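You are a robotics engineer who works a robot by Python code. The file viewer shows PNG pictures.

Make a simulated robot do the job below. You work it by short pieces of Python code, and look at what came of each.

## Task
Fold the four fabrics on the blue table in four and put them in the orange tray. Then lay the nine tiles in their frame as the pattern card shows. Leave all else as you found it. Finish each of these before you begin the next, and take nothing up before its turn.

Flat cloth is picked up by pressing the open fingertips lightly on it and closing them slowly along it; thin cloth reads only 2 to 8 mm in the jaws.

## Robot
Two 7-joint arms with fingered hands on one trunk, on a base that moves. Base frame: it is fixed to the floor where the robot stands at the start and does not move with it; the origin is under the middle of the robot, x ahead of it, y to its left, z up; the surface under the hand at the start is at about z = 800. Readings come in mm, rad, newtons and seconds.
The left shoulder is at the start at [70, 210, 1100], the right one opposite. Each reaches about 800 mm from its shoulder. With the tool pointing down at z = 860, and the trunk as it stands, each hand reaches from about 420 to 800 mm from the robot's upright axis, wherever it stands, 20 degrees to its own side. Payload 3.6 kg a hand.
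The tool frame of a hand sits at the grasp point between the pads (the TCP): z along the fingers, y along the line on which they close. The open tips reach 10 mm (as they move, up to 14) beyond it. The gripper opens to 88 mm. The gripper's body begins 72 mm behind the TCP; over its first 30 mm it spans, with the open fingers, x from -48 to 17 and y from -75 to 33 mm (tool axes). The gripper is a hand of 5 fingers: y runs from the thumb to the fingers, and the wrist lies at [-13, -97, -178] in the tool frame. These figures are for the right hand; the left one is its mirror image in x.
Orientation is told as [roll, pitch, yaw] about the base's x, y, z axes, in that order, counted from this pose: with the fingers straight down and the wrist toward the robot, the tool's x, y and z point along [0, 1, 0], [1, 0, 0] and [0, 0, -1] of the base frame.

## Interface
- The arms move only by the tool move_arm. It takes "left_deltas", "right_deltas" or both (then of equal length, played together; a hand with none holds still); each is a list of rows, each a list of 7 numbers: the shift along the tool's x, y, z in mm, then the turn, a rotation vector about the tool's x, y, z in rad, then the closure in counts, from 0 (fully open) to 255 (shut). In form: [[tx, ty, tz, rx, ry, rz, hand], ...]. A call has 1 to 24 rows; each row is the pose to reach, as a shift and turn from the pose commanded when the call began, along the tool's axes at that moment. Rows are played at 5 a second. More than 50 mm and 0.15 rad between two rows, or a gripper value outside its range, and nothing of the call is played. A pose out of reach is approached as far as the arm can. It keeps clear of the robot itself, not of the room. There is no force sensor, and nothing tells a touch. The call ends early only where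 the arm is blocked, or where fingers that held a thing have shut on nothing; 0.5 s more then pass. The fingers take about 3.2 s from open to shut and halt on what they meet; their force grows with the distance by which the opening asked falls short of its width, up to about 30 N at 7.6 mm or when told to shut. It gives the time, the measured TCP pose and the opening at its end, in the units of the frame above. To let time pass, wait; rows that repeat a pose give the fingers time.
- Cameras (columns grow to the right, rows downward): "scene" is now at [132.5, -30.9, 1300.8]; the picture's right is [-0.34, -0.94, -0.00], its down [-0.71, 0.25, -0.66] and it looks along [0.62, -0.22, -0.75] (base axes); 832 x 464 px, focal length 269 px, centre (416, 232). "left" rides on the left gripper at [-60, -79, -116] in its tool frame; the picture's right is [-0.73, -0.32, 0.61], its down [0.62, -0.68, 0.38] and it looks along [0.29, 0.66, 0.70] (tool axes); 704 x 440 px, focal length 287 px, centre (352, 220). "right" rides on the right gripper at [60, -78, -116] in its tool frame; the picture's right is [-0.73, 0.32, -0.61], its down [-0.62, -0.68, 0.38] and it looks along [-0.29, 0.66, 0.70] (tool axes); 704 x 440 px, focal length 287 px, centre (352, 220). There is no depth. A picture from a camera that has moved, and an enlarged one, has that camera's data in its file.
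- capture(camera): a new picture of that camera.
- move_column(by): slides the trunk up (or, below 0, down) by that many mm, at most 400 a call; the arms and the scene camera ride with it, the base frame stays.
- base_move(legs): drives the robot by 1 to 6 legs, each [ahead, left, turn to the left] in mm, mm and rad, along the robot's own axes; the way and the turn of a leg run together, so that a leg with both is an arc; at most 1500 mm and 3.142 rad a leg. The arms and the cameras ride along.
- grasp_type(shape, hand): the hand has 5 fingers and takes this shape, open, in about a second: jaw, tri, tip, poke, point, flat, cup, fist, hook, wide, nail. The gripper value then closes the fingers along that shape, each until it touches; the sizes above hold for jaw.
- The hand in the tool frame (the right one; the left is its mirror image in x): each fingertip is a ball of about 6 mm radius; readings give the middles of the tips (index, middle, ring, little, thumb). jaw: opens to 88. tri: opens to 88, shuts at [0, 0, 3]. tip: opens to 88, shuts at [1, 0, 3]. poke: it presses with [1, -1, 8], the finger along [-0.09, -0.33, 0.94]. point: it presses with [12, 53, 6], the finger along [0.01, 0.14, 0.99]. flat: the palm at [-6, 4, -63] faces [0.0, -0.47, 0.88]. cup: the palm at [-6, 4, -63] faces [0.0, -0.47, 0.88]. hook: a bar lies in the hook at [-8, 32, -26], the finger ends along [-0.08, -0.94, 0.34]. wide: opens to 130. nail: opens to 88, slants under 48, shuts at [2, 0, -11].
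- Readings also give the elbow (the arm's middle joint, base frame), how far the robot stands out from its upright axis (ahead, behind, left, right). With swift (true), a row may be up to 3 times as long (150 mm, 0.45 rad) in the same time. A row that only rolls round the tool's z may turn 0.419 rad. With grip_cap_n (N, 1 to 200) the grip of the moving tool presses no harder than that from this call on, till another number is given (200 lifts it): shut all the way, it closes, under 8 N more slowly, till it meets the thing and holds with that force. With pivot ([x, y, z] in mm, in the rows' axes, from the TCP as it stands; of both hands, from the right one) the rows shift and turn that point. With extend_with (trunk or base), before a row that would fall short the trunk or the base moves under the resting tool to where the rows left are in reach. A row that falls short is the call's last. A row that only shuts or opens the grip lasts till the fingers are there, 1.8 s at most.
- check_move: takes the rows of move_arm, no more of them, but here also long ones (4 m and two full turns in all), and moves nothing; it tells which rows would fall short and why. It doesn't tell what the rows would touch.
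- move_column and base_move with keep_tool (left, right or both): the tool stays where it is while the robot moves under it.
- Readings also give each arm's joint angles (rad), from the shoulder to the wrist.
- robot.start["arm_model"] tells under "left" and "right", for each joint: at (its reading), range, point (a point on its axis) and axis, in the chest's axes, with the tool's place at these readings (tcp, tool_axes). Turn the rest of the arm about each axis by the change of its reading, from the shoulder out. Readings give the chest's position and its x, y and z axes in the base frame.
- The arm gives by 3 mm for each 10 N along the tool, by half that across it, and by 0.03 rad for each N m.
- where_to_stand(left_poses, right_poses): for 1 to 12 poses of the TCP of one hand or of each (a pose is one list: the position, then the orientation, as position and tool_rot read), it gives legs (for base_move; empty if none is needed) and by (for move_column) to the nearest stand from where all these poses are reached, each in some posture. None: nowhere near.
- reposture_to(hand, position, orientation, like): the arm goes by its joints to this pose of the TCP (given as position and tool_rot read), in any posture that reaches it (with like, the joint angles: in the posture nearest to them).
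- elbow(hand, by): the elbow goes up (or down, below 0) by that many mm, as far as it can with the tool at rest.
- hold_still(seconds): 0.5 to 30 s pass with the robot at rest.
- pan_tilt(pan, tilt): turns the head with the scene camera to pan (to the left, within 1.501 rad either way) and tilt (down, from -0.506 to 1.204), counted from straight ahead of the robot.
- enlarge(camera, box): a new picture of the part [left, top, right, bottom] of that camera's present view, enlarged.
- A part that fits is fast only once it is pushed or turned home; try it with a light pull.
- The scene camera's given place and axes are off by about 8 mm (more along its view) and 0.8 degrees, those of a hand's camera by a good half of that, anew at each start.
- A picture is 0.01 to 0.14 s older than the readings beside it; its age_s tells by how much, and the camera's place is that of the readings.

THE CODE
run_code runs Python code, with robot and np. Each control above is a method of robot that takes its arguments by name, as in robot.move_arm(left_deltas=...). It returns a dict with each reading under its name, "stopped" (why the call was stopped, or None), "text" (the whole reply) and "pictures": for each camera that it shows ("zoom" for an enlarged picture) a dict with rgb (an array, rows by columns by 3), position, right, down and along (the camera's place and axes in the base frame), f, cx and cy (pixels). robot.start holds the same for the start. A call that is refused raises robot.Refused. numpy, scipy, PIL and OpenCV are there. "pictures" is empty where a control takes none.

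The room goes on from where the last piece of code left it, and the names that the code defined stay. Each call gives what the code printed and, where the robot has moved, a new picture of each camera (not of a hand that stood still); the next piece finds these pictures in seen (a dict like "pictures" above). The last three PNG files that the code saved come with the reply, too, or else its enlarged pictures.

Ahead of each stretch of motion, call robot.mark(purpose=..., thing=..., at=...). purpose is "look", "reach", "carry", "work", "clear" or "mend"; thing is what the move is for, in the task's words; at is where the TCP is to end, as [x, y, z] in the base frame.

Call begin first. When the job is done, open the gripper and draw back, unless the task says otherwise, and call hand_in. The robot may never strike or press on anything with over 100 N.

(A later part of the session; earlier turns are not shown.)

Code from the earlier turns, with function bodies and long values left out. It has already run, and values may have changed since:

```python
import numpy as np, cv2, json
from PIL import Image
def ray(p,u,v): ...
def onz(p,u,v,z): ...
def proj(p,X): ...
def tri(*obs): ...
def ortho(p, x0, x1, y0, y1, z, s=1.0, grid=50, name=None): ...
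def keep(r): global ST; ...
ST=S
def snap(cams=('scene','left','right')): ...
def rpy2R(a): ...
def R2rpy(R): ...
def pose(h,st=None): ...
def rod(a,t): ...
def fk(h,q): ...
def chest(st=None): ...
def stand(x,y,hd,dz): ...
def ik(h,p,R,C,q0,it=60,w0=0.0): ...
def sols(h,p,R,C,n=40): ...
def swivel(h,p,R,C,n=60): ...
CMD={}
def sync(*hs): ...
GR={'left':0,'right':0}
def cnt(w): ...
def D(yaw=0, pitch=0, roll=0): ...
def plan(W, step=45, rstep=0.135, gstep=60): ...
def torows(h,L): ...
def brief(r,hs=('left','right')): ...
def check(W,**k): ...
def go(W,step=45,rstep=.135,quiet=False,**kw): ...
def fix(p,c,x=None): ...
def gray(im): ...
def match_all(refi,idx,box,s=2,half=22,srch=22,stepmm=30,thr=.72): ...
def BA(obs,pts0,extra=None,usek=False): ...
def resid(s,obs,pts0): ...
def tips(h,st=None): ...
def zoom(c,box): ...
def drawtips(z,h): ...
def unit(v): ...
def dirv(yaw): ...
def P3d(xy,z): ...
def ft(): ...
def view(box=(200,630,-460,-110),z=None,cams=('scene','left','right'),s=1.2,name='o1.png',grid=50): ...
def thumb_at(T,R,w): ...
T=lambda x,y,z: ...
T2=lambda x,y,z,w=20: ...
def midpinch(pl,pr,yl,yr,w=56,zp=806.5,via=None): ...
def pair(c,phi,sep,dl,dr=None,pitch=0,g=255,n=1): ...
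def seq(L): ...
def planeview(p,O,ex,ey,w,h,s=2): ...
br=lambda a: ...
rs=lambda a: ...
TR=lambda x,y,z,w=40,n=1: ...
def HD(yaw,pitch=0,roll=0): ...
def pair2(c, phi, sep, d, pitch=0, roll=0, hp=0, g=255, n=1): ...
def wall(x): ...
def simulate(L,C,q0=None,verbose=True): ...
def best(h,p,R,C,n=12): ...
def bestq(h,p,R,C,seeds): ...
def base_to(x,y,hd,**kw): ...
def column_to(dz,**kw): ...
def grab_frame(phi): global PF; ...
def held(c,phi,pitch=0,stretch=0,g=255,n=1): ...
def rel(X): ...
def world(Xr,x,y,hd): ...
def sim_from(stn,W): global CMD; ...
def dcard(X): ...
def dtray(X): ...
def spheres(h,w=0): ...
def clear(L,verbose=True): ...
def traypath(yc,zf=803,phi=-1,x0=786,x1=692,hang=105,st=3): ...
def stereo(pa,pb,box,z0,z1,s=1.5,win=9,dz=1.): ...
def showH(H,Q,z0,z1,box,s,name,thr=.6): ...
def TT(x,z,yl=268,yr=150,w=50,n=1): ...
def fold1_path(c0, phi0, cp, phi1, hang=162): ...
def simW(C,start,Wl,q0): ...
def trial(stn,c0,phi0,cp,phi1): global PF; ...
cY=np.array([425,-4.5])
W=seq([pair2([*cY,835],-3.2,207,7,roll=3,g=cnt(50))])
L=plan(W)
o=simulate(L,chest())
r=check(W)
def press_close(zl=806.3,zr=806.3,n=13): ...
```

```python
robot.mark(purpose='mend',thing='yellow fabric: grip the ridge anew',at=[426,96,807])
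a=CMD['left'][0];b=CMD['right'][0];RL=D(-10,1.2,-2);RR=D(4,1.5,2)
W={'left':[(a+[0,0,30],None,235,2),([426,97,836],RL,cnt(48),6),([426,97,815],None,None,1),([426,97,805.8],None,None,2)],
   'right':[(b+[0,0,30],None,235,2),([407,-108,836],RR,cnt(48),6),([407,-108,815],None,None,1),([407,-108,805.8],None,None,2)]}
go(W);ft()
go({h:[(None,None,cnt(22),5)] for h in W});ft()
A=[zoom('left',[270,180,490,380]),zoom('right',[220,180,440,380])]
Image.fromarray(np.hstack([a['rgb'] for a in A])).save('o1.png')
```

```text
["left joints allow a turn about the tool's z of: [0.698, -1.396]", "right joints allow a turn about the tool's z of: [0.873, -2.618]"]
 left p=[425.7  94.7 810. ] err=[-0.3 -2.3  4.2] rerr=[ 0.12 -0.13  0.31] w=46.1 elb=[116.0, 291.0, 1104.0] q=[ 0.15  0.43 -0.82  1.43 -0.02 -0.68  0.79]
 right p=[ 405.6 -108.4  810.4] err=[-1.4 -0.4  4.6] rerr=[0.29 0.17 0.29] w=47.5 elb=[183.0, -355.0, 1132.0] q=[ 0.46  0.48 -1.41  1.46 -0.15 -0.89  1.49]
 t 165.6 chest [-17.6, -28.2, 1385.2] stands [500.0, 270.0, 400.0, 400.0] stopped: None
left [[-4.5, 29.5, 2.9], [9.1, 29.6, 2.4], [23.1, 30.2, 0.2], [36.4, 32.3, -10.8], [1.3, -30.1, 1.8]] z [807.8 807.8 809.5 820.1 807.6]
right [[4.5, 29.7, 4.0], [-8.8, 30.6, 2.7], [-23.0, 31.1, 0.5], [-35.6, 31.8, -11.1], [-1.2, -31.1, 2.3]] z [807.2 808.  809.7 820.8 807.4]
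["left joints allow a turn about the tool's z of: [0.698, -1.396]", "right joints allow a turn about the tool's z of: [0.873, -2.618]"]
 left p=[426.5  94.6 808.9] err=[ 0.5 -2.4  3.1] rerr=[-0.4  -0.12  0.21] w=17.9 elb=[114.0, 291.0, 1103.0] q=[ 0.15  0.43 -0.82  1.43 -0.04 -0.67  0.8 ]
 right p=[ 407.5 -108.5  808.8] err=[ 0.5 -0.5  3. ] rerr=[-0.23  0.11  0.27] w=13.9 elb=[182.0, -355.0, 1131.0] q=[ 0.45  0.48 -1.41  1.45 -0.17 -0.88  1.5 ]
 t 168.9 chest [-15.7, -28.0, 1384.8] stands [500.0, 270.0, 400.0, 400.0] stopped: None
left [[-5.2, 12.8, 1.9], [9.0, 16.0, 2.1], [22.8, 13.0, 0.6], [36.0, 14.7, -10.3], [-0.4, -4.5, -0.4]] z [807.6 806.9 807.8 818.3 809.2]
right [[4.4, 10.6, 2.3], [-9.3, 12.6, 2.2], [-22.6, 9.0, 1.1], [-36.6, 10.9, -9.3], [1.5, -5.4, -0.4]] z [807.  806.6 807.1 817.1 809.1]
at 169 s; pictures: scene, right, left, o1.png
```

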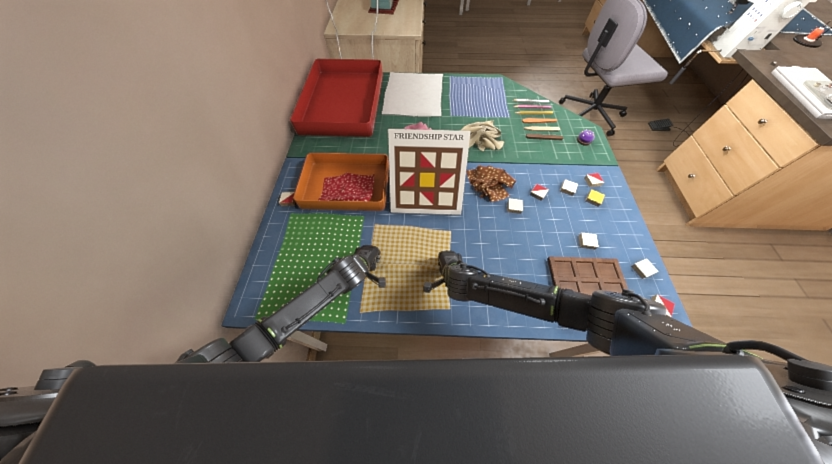

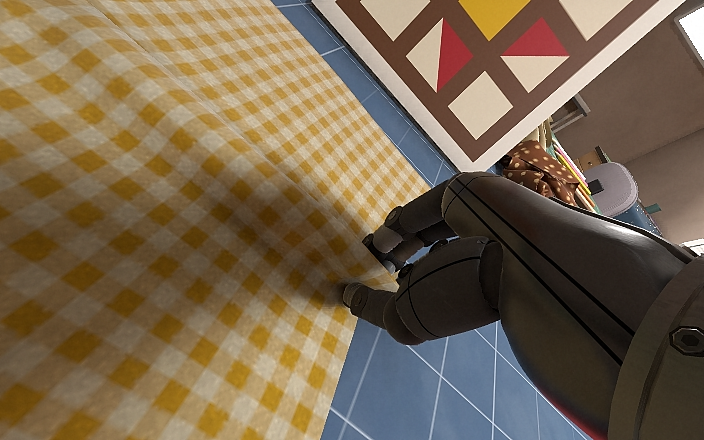

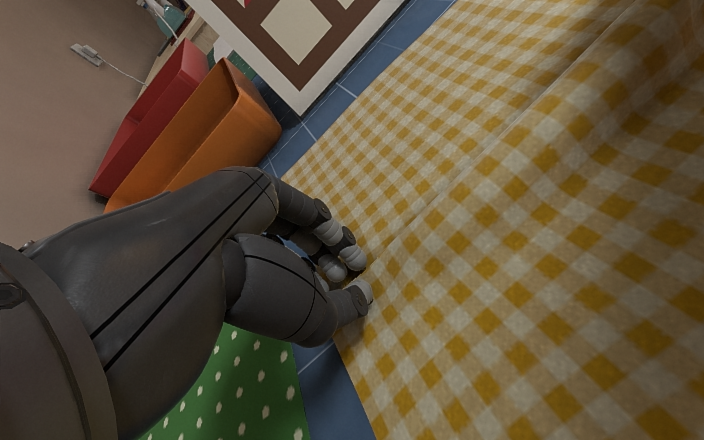

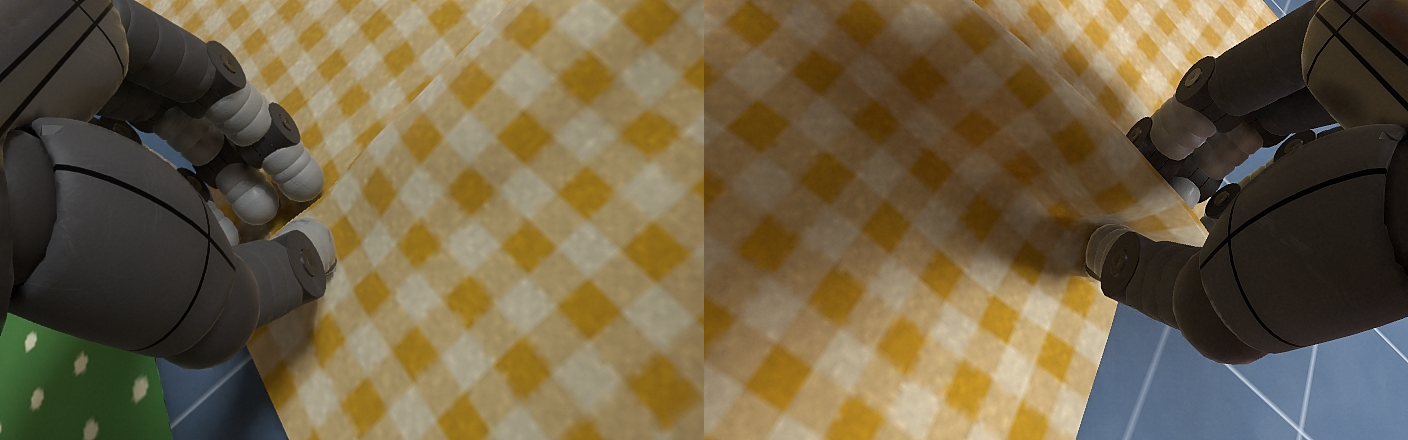

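```python
go({h:[(None,None,255,3)] for h in W});ft()
V=view(box=(220,640,-180,170),s=1.3)
A=[zoom('left',[270,120,600,380]),zoom('right',[110,120,440,380])]
Image.fromarray(np.hstack([br(a['rgb']) for a in A])).save('o2.png')
```

```text
["left joints allow a turn about the tool's z of: [0.698, -1.396]", "right joints allow a turn about the tool's z of: [0.873, -2.618]"]
 left p=[426.4  95.1 809.5] err=[ 0.4 -1.9  3.7] rerr=[-0.4  -0.12  0.21] w=0.0 elb=[115.0, 291.0, 1103.0] q=[ 0.15  0.43 -0.82  1.43 -0.04 -0.67  0.8 ]
 right p=[ 406.7 -107.5  809.3] err=[-0.3  0.5  3.5] rerr=[-0.39  0.17  0.09] w=4.5 elb=[182.0, -355.0, 1131.0] q=[ 0.45  0.48 -1.41  1.46 -0.18 -0.88  1.5 ]
 t 171.5 chest [-16.8, -27.8, 1384.8] stands [480.0, 270.0, 400.0, 400.0] stopped: None
left [[-6.3, 1.0, 3.0], [8.9, 1.2, 2.2], [23.2, -1.6, 1.1], [35.8, -0.3, -10.6], [1.6, 5.9, 1.0]] z [806.8 807.  807.5 818.8 808.6]
right [[5.2, 7.7, 3.6], [-9.9, 9.1, 2.2], [-22.9, 4.5, -0.2], [-35.3, 5.2, -9.5], [1.4, -2.7, -0.4]] z [806.2 807.  808.8 817.6 809.7]
at 172 s; pictures: scene, right, left, o1.png, o2.png
```

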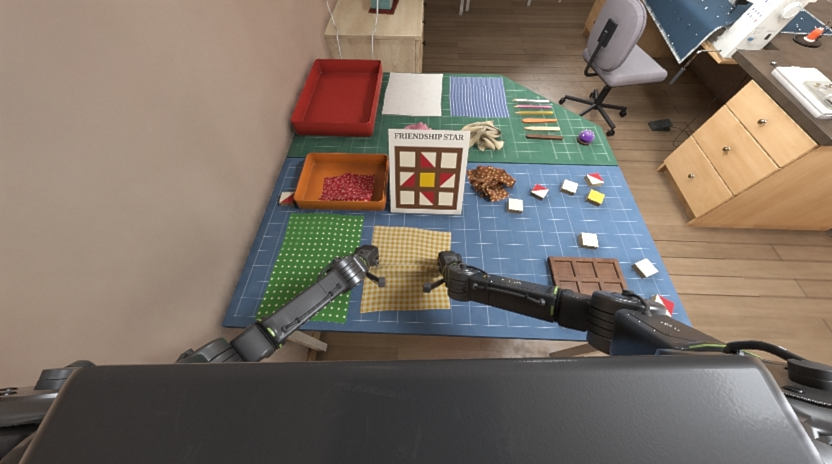

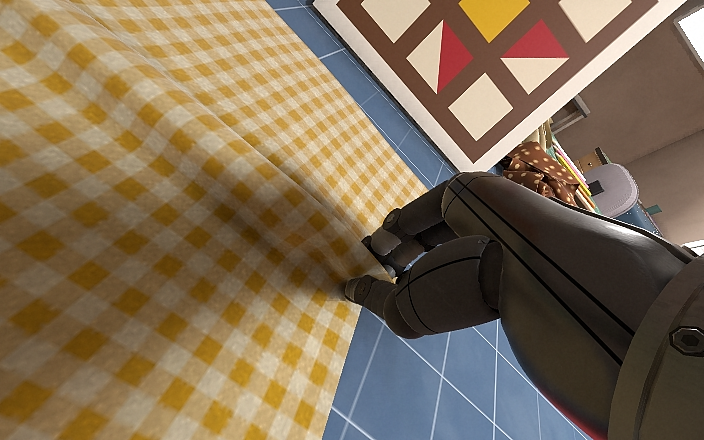

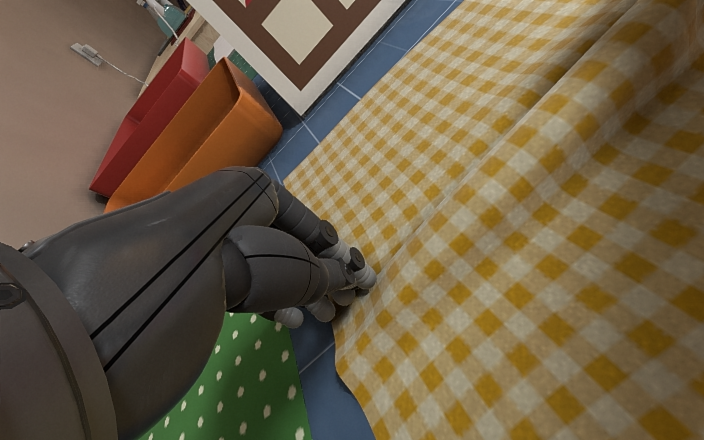

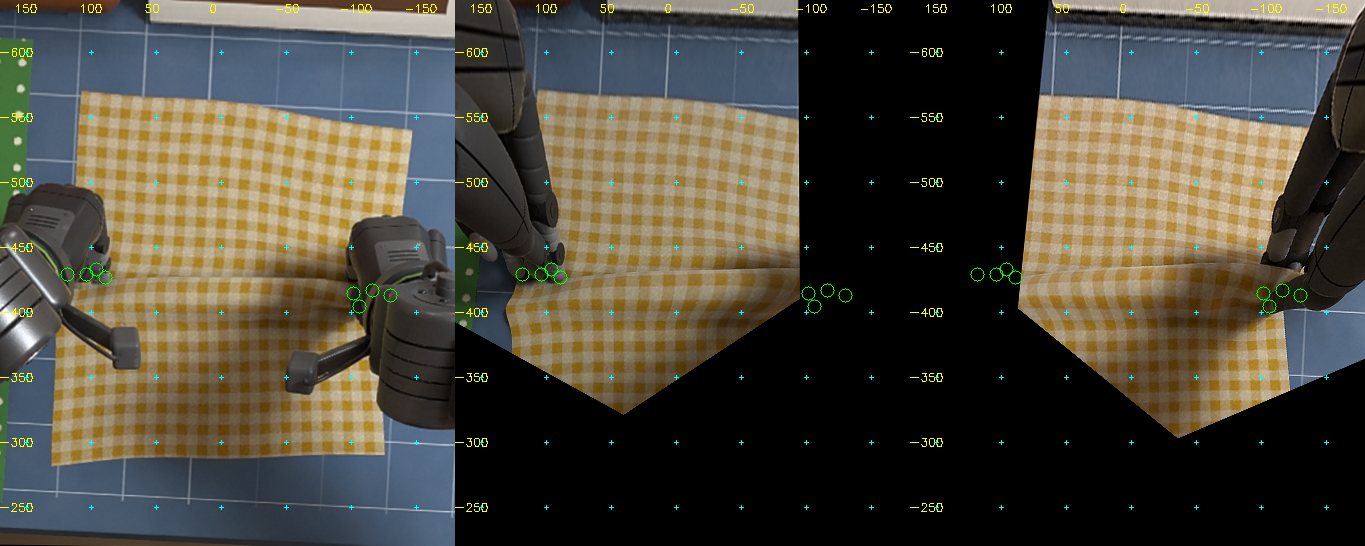

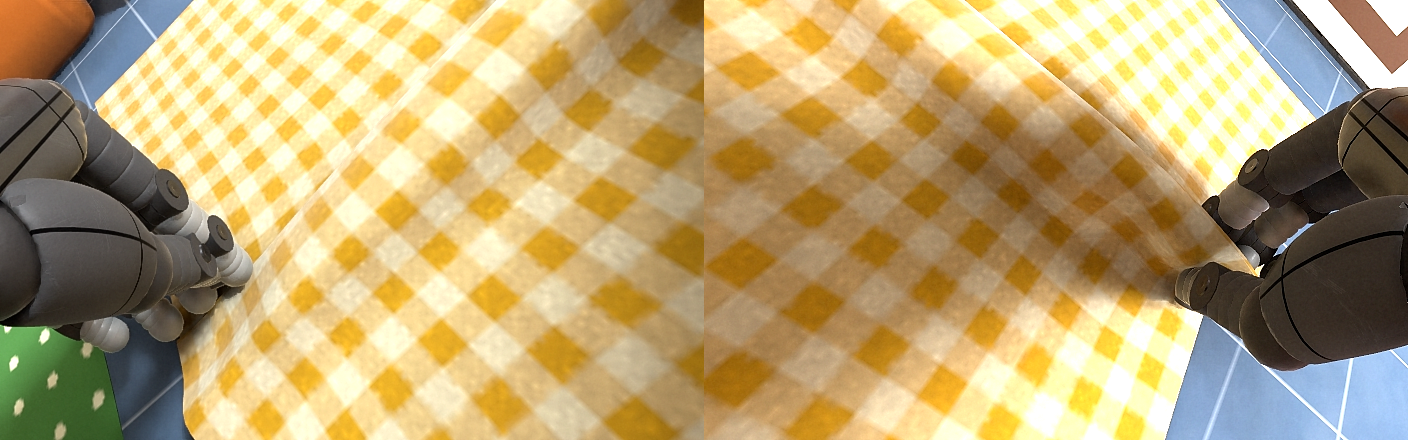

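```python
a=CMD['left'][0];RL=D(-8,.5,-1)
go({'left':[(a+[0,0,36],None,225,2),([417,94,842],RL,cnt(72),9),([417,94,816],None,None,1),([417,94,808.3],None,None,2)]});ft()
Image.fromarray(br(zoom('left',[270,150,600,440])['rgb'])).save('o1.png')
go({'left':[([419,94,808.3],None,cnt(30),9)]});ft()
Image.fromarray(br(zoom('left',[270,150,600,440])['rgb'])).save('o2.png')
```

```text
["left joints allow a turn about the tool's z of: [0.698, -1.222]"]
 left p=[416.8  92.5 810. ] err=[-0.2 -1.5  1.7] rerr=[-0.19  0.2   0.02] w=74.0 elb=[108.0, 287.0, 1100.0] q=[ 0.12  0.42 -0.81  1.47 -0.1  -0.74  0.85]
 t 177.4 chest [-16.4, -27.7, 1384.2] stands [500.0, 270.0, 390.0, 400.0] stopped: None
left [[-5.3, 40.9, 3.7], [8.9, 41.7, 3.2], [23.0, 41.9, 0.1], [36.2, 41.7, -13.2], [0.8, -42.4, 3.0]] z [806.9 807.2 810.1 823.2 806.5]
right [[5.2, 7.7, 3.6], [-9.9, 9.1, 2.2], [-22.9, 4.5, -0.2], [-35.3, 5.2, -9.5], [1.4, -2.7, -0.4]] z [806.2 807.  808.8 817.6 809.7]
["left joints allow a turn about the tool's z of: [0.698, -1.222]", 'stopped in row 1 (left hand): the held thing left the tool; the commanded pose is now the measured one']
STOP in call 0
 left p=[417.6  92.5 810.1] err=[-1.4 -1.5  1.8] rerr=[-0.02  0.31  0.02] w=67.7 elb=[108.0, 288.0, 1100.0] q=[ 0.12  0.42 -0.81  1.47 -0.09 -0.75  0.84]
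 t 178.8 chest [-14.9, -28.1, 1383.9] stands [500.0, 270.0, 390.0, 400.0] stopped: stopped in row 1 (left hand): the held thing left the tool; the commanded pose is now the measured one
Traceback (most recent call last):
  File "code68", line 5, in <module>
    go({'left':[([419,94,808.3],None,cnt(30),9)]});ft()
    ~~^^^^^^^^^^^^^^^^^^^^^^^^^^^^^^^^^^^^^^^^^^^^
  File "code10", line 43, in go
    print('STOP in call',i);brief(r,hs);sync(*hs);raise RuntimeError('stopped')
                                                  ^^^^^^^^^^^^^^^^^^^^^^^^^^^^^
RuntimeError: stopped
at 179 s; pictures: scene, left, o1.png
```

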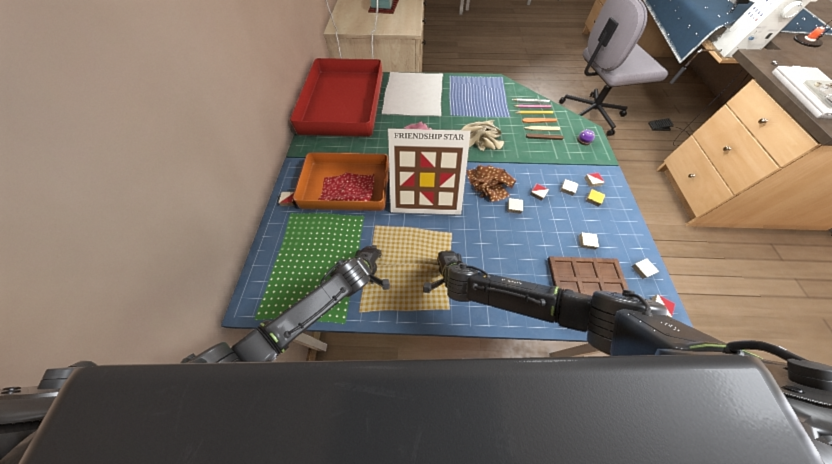

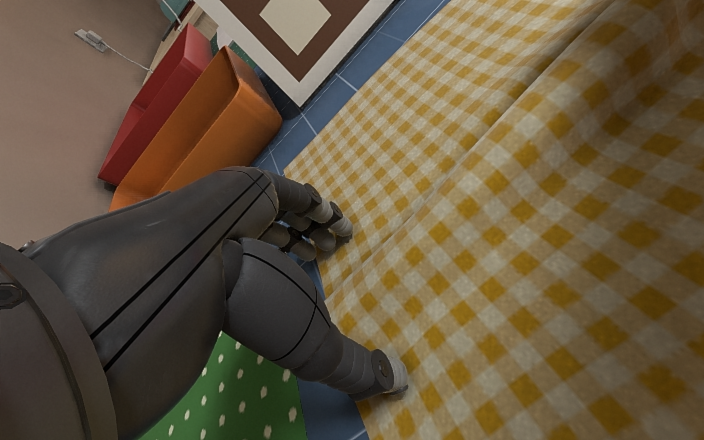

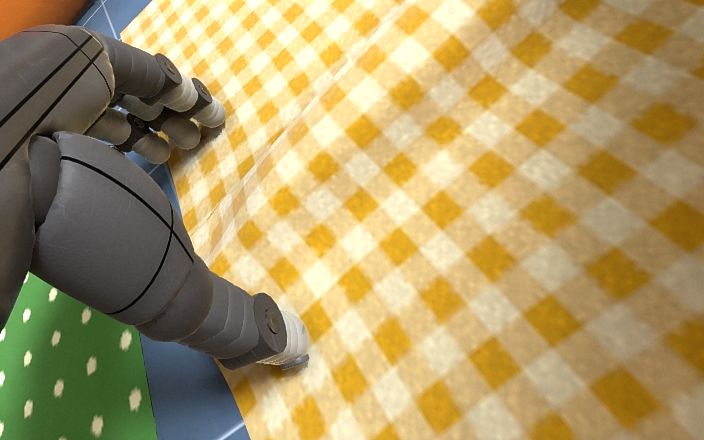

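```python
GR['left']=cnt(68)
go({'left':[([419,92.5,808.5],None,cnt(28),9)]});ft()
Image.fromarray(br(zoom('left',[270,150,600,440])['rgb'])).save('o2.png')
```

```text
["left joints allow a turn about the tool's z of: [0.698, -1.222]", 'stopped in row 4 (left hand): the held thing left the tool; the commanded pose is now the measured one']
STOP in call 0
 left p=[418.4  92.6 810.3] err=[-0.6  0.1  1.8] rerr=[-0.06 -0.11  0.  ] w=45.9 elb=[108.0, 287.0, 1100.0] q=[ 0.13  0.42 -0.81  1.47 -0.09 -0.75  0.84]
 t 180.5 chest [-15.3, -28.0, 1384.2] stands [500.0, 270.0, 390.0, 400.0] stopped: stopped in row 4 (left hand): the held thing left the tool; the commanded pose is now the measured one
Traceback (most recent call last):
  File "code69", line 3, in <module>
    go({'left':[([419,92.5,808.5],None,cnt(28),9)]});ft()
    ~~^^^^^^^^^^^^^^^^^^^^^^^^^^^^^^^^^^^^^^^^^^^^^^
  File "code10", line 43, in go
    print('STOP in call',i);brief(r,hs);sync(*hs);raise RuntimeError('stopped')
                                                  ^^^^^^^^^^^^^^^^^^^^^^^^^^^^^
RuntimeError: stopped
at 181 s; pictures: scene, left
```

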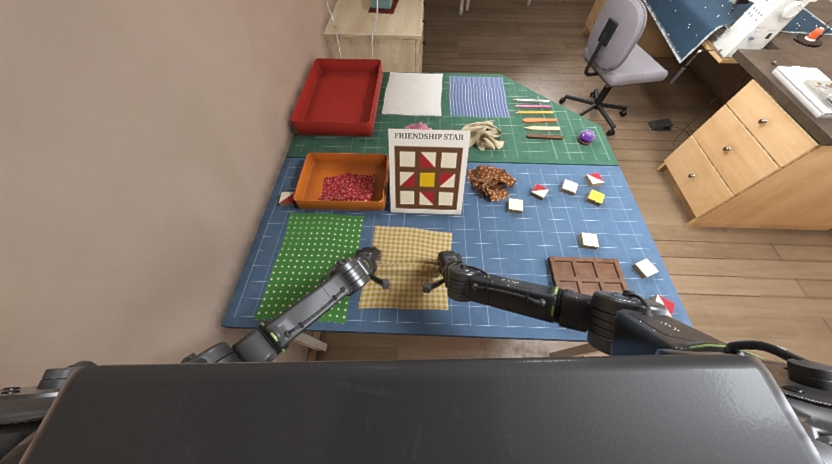

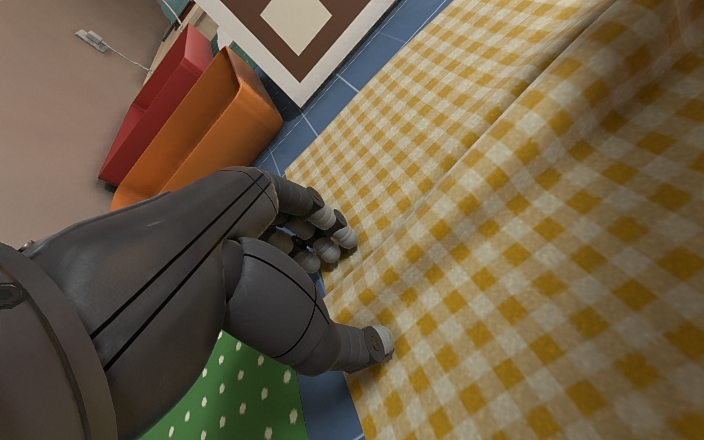

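```python
print(ST['right_width'])
GR['left']=255
go({'left':[([419,92.5,808.8],None,255,4),(None,None,255,6)]});ft()
V=view(box=(220,640,-180,170),s=1.3)
Image.fromarray(br(zoom('left',[270,150,600,440])['rgb'])).save('o2.png')
```

```text
4.0
["left joints allow a turn about the tool's z of: [0.698, -1.222]"]
 left p=[419.   91.9 811.5] err=[ 0.  -0.6  2.7] rerr=[0. 0. 0.] w=0.0 elb=[109.0, 287.0, 1100.0] q=[ 0.13  0.42 -0.81  1.47 -0.09 -0.75  0.84]
 t 185.2 chest [-16.3, -28.2, 1384.1] stands [480.0, 270.0, 390.0, 400.0] stopped: None
left [[-4.5, 2.3, 3.1], [9.9, 2.1, 2.9], [22.8, -1.8, 1.4], [36.7, -0.1, -9.9], [-0.1, -9.5, 4.0]] z [808.5 808.5 809.8 820.9 807.4]
right [[5.2, 7.7, 3.6], [-9.9, 9.1, 2.2], [-22.4, 2.6, -0.5], [-34.3, 3.8, -10.1], [1.4, -2.7, -0.4]] z [806.8 807.6 809.6 818.8 810.3]
at 185 s; pictures: scene, left, o1.png, o2.png
```

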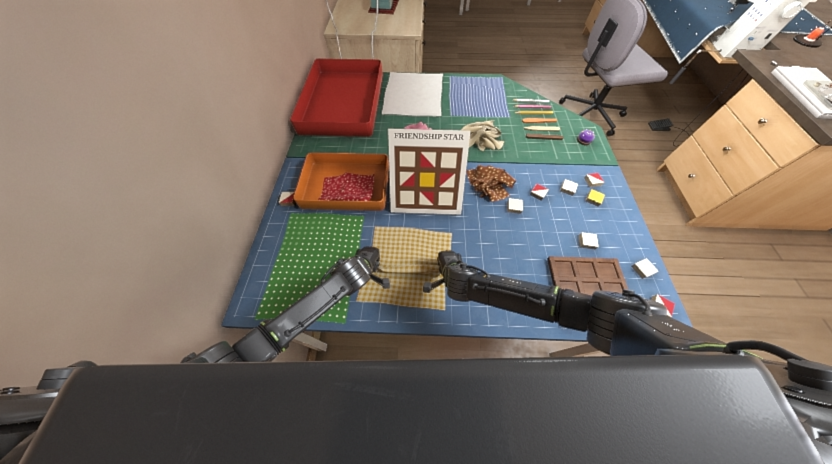

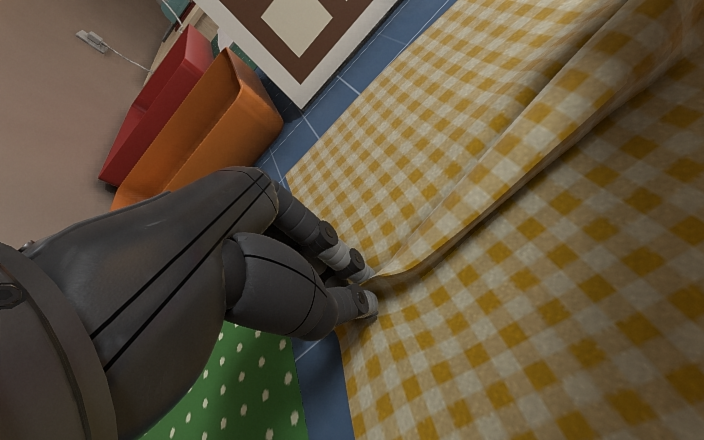

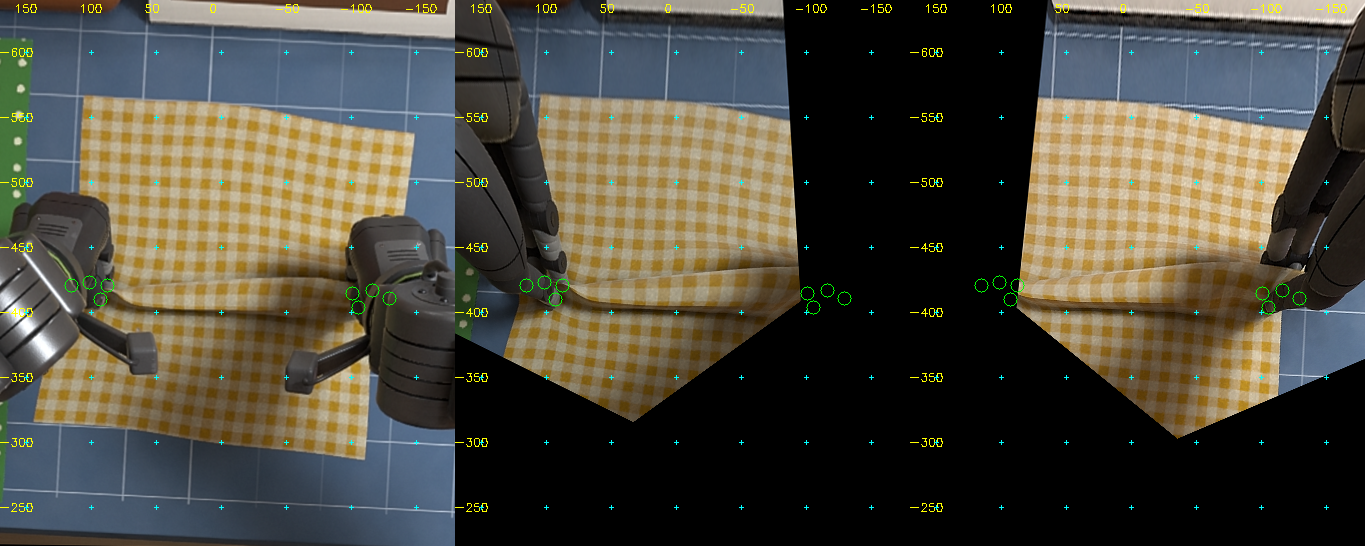

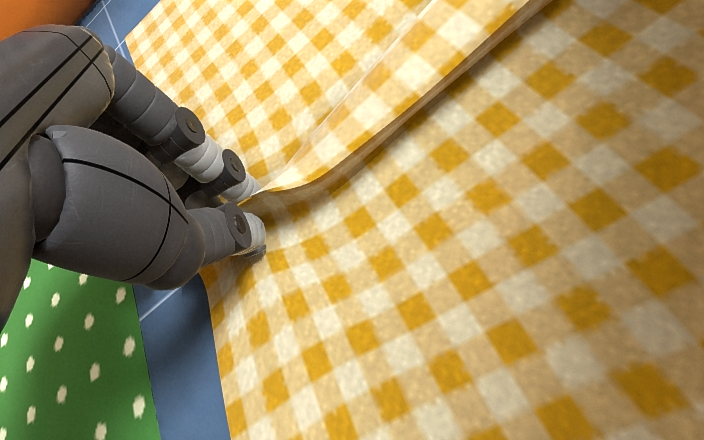

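```python
def gosafe(W,**k):
    try: return go(W,**k)
    except RuntimeError as e: print('-> stopped');return None
RL=D(-8,4,-1)
robot.mark(purpose='mend',thing='yellow fabric: even out the halves',at=[390,95,812])
T0=tips('left')[4]
gosafe({'left':[(thumb_at([398,93,806.5],RL,24),RL,cnt(24),4),(thumb_at([360,96,806.3],RL,52),RL,cnt(52),6)]});ft()
V=view(box=(220,640,-180,170),s=1.3)
```

```text
["left joints allow a turn about the tool's z of: [5.76, -1.222]"]
 left p=[391.5  91.4 812.2] err=[ 0.09 -0.24  0.68] rerr=[-0.01  0.08  0.02] w=51.7 elb=[75.0, 292.0, 1097.0] q=[ 0.01  0.43 -0.77  1.55 -0.24 -0.71  0.91]
 t 187.7 chest [-15.6, -28.0, 1384.2] stands [470.0, 270.0, 400.0, 400.0] stopped: None
left [[-5.2, 31.4, 2.6], [8.8, 32.1, 3.2], [22.0, 32.1, 1.5], [36.3, 34.2, -9.9], [0.9, -33.2, 2.3]] z [811.9 811.1 812.6 823.9 807.6]
right [[5.2, 7.7, 3.6], [-9.9, 9.1, 2.2], [-22.4, 2.6, -0.5], [-34.3, 3.8, -10.1], [1.4, -2.7, -0.4]] z [806.7 807.5 809.5 818.7 810.2]
at 188 s; pictures: scene, left, o1.png
```

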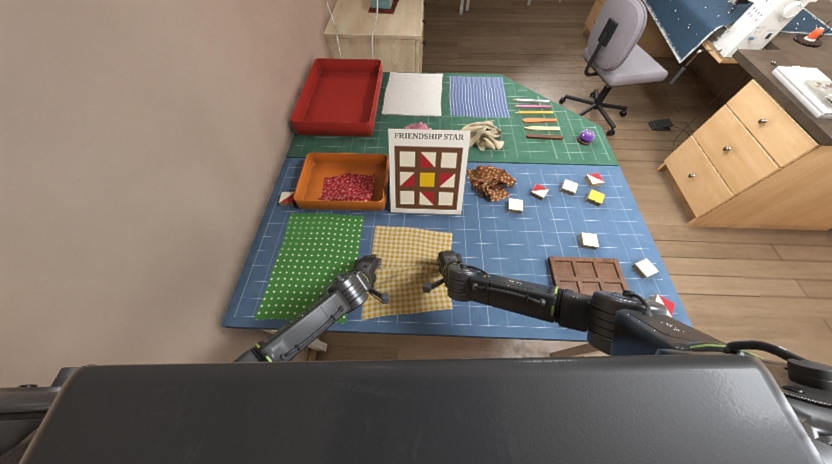

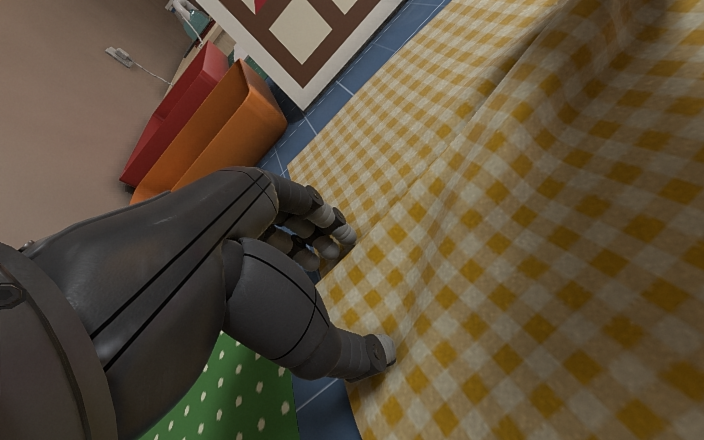

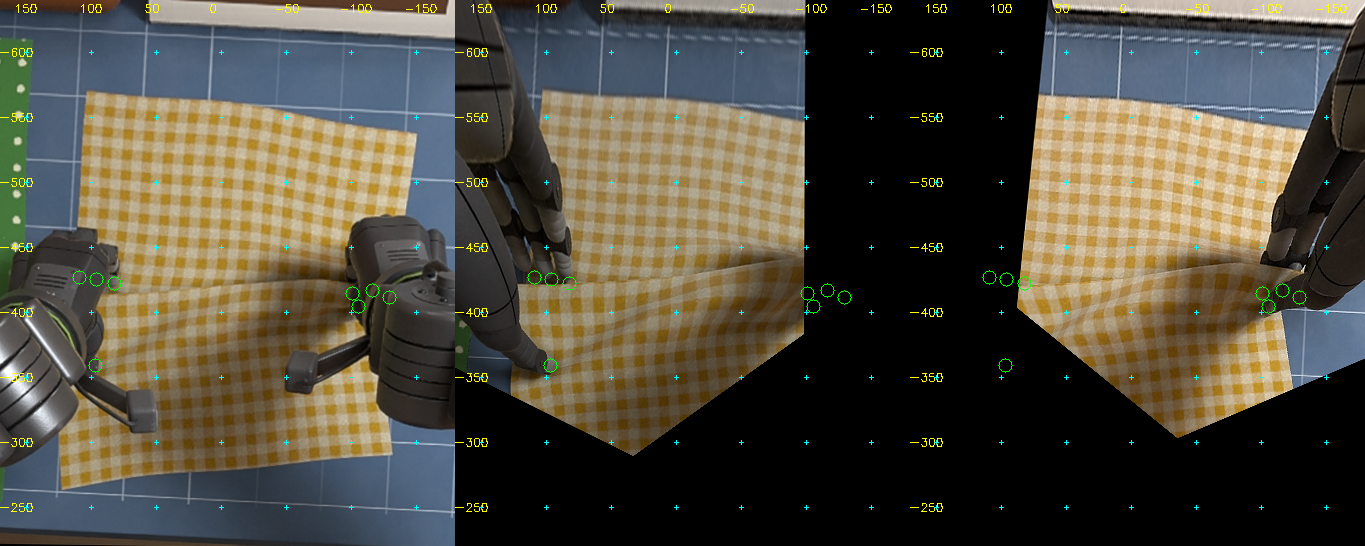

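```python
RL0=D(-8,-.5,-1)
gosafe({'left':[(thumb_at([360,96,806.5],RL,66),RL,cnt(66),3),([399,91,807.3],RL0,cnt(66),2),([394,92,806.5],RL0,0,6)]});ft()
V=view(box=(220,640,-180,170),s=1.3)
Image.fromarray(br(zoom('left',[270,150,600,440])['rgb'])).save('o2.png')
```

```text
["left joints allow a turn about the tool's z of: [0.873, -1.222]"]
 left p=[394.9  91.3 809. ] err=[ 0.9 -0.7  2.5] rerr=[-0.67  0.08 -0.08] w=86.2 elb=[90.0, 291.0, 1098.0] q=[ 0.06  0.43 -0.8   1.53 -0.13 -0.76  0.86]
 t 191.3 chest [-16.0, -28.2, 1384.1] stands [480.0, 270.0, 400.0, 400.0] stopped: None
left [[-7.0, 50.4, 2.6], [9.0, 52.7, 3.0], [23.2, 51.4, 0.0], [36.7, 49.0, -16.5], [0.0, -50.2, 1.3]] z [806.7 806.  808.8 825.1 807.5]
right [[5.2, 7.7, 3.6], [-9.9, 9.1, 2.2], [-22.4, 2.6, -0.5], [-34.3, 3.8, -10.1], [1.4, -2.7, -0.4]] z [806.8 807.6 809.6 818.7 810.3]
at 191 s; pictures: scene, left, o1.png, o2.png
```

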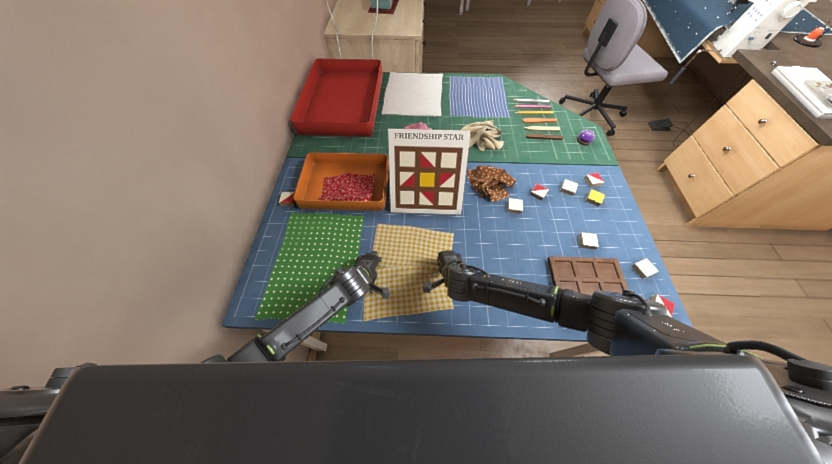

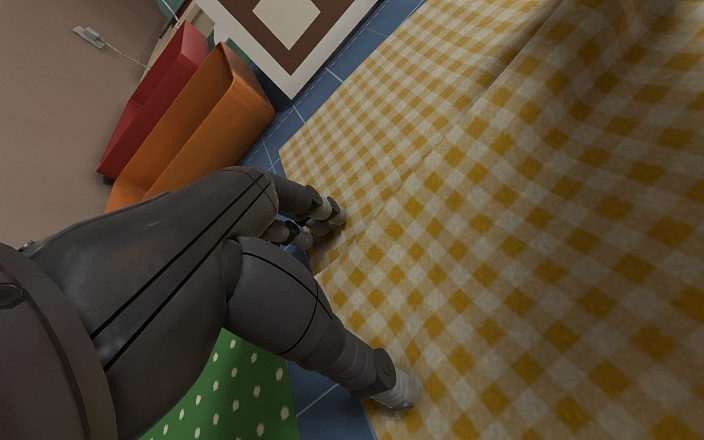

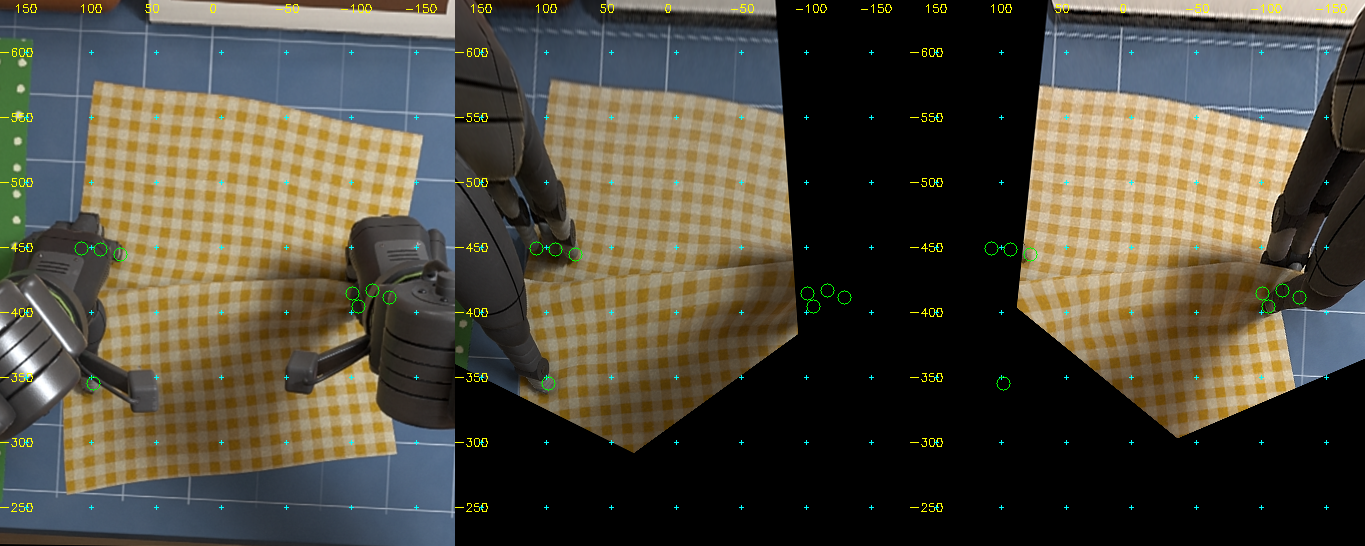

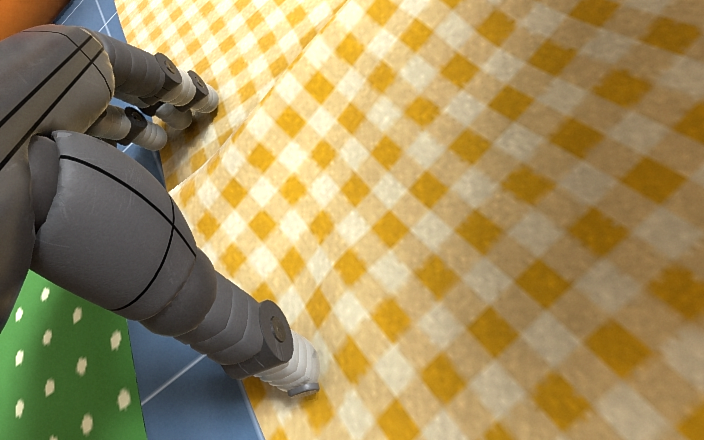

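```python
RL=D(-8,0,-1);f=dirv(-8)
gosafe({'left':[([400,91,824],RL,10,2),([418,88,824],RL,cnt(46),8),([418,88,813],None,None,1),([418,88,808],None,None,2)]});ft()
gosafe({'left':[(np.array([418,88,808.3])+f*22,None,255,9),(None,None,255,2)]});ft()
V=view(box=(220,640,-180,170),s=1.3)
Image.fromarray(br(zoom('left',[270,150,600,440])['rgb'])).save('o2.png')
```

```text
["left joints allow a turn about the tool's z of: [0.698, -1.222]"]
 left p=[418.3  88.  810.2] err=[0.3 0.  2.2] rerr=[0.   0.08 0.02] w=45.4 elb=[108.0, 282.0, 1098.0] q=[ 0.12  0.4  -0.8   1.46 -0.08 -0.76  0.81]
 t 194.5 chest [-15.9, -28.2, 1384.2] stands [500.0, 270.0, 390.0, 400.0] stopped: None
left [[-5.4, 28.3, 3.4], [8.5, 27.6, 2.7], [22.7, 30.0, -0.3], [36.0, 31.3, -11.2], [-0.1, -29.1, 3.7]] z [806.9 807.4 810.1 820.8 806.5]
right [[5.2, 7.7, 3.6], [-9.9, 9.1, 2.2], [-22.4, 2.6, -0.5], [-34.3, 3.8, -10.1], [1.4, -2.7, -0.4]] z [806.7 807.5 809.5 818.7 810.2]
["left joints allow a turn about the tool's z of: [0.698, -1.222]"]
 left p=[440.   84.6 810.1] err=[ 0.21 -0.34  1.8 ] rerr=[0.   0.03 0.02] w=4.7 elb=[126.0, 273.0, 1099.0] q=[ 0.18  0.37 -0.8   1.39 -0.04 -0.74  0.79]
 t 197.3 chest [-16.0, -27.9, 1384.2] stands [500.0, 270.0, 380.0, 400.0] stopped: None
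left [[-5.8, 8.9, 3.3], [10.3, 7.9, 2.9], [23.7, 3.6, -0.2], [36.3, 5.1, -10.5], [-1.9, -0.6, -1.2]] z [806.9 807.  809.9 820.  811.3]
right [[5.2, 7.7, 3.6], [-9.9, 9.1, 2.2], [-22.4, 2.6, -0.5], [-34.3, 3.8, -10.1], [1.4, -2.7, -0.4]] z [806.8 807.6 809.6 818.8 810.3]
at 197 s; pictures: scene, left, o1.png, o2.png
```

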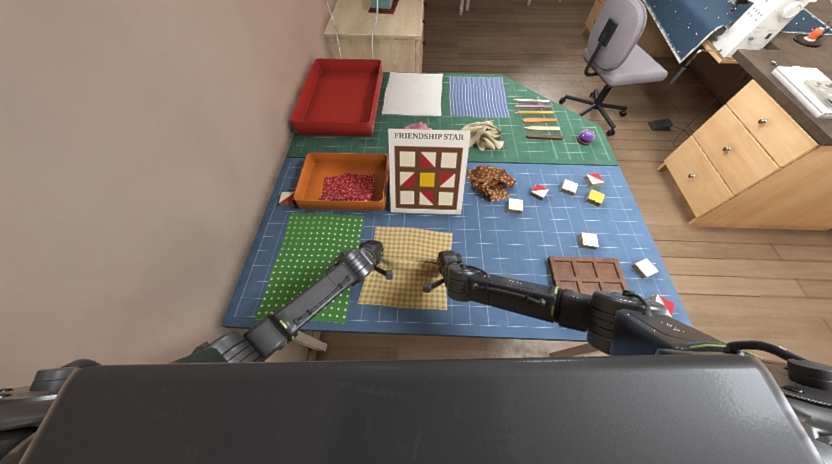

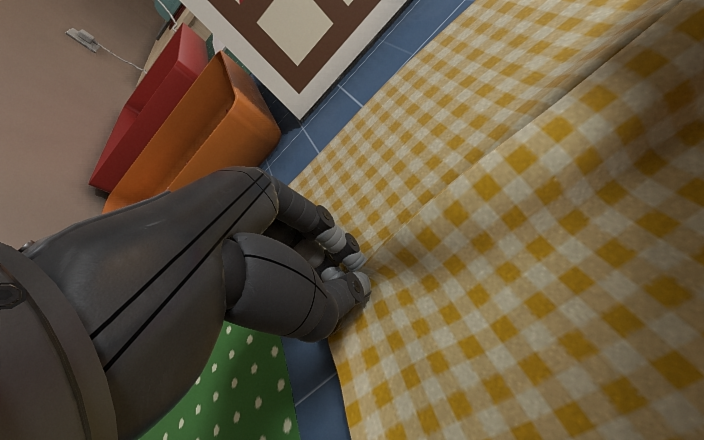

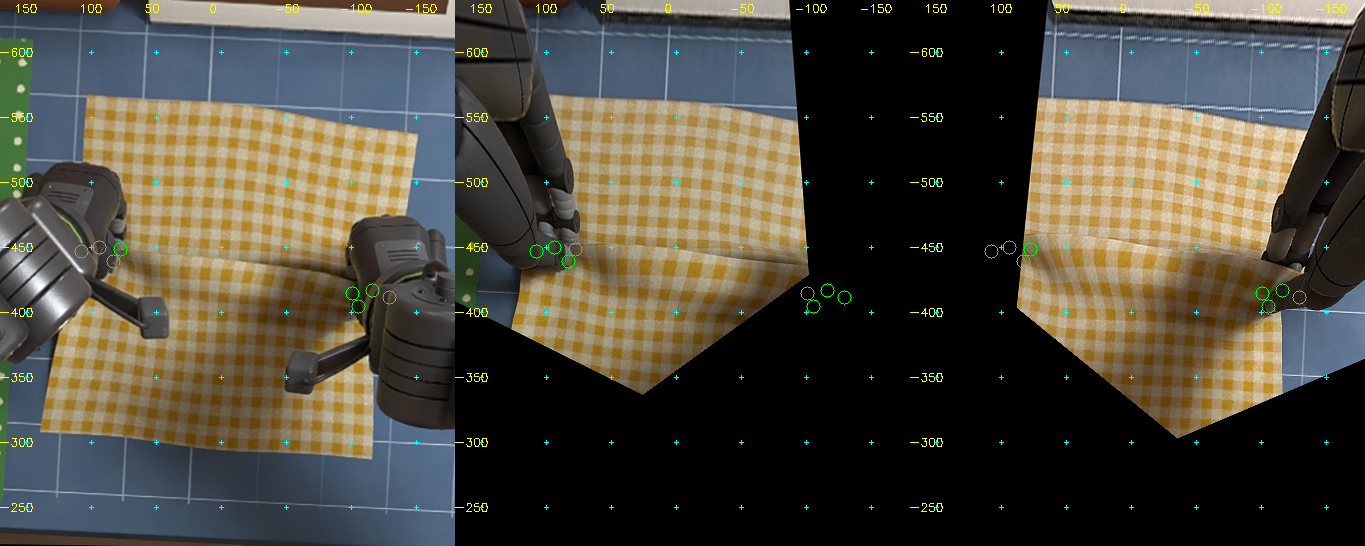

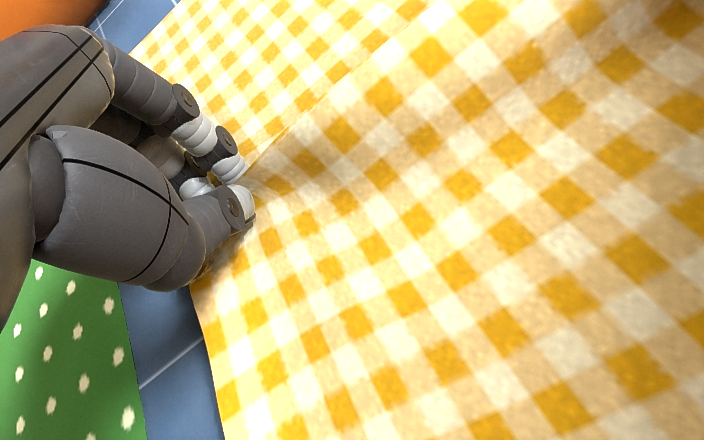

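```python
a=CMD['left'][0];b=CMD['right'][0]
gosafe({'left':[([432,86,880],None,255,4)],'right':[([412,-110,880],None,255,4)]});ft()
V=view(box=(220,640,-180,170),s=1.3)
```

```text
["left joints allow a turn about the tool's z of: [3.491, -1.047]", "right joints allow a turn about the tool's z of: [0.873, -1.396]"]
 left p=[431.9  86.1 880.2] err=[-0.1  0.1  0.2] rerr=[0.17 0.08 0.02] w=2.0 elb=[119.0, 305.1, 1109.0] q=[ 0.17  0.48 -0.79  1.71  0.03 -0.98  0.78]
 right p=[ 411.3 -109.9  883.8] err=[-0.7  0.1  3.8] rerr=[-0.39  0.17  0.09] w=3.8 elb=[192.0, -388.0, 1153.0] q=[ 0.52  0.6  -1.38  1.76 -0.04 -1.07  1.41]
 t 199.0 chest [-14.8, -28.1, 1383.6] stands [490.0, 270.0, 410.0, 430.0] stopped: None
left [[-7.8, 10.6, 4.4], [8.3, 3.4, 1.1], [22.9, 1.0, -0.3], [35.7, 4.3, -10.4], [-4.2, 1.2, -0.8]] z [875.9 879.  880.1 890.  881.1]
right [[5.2, 7.7, 3.6], [-9.9, 9.1, 2.2], [-22.4, 2.6, -0.5], [-34.3, 3.8, -10.1], [1.4, -2.7, -0.4]] z [880.7 881.5 883.5 892.7 884.2]
at 199 s; pictures: scene, right, left, o1.png
```

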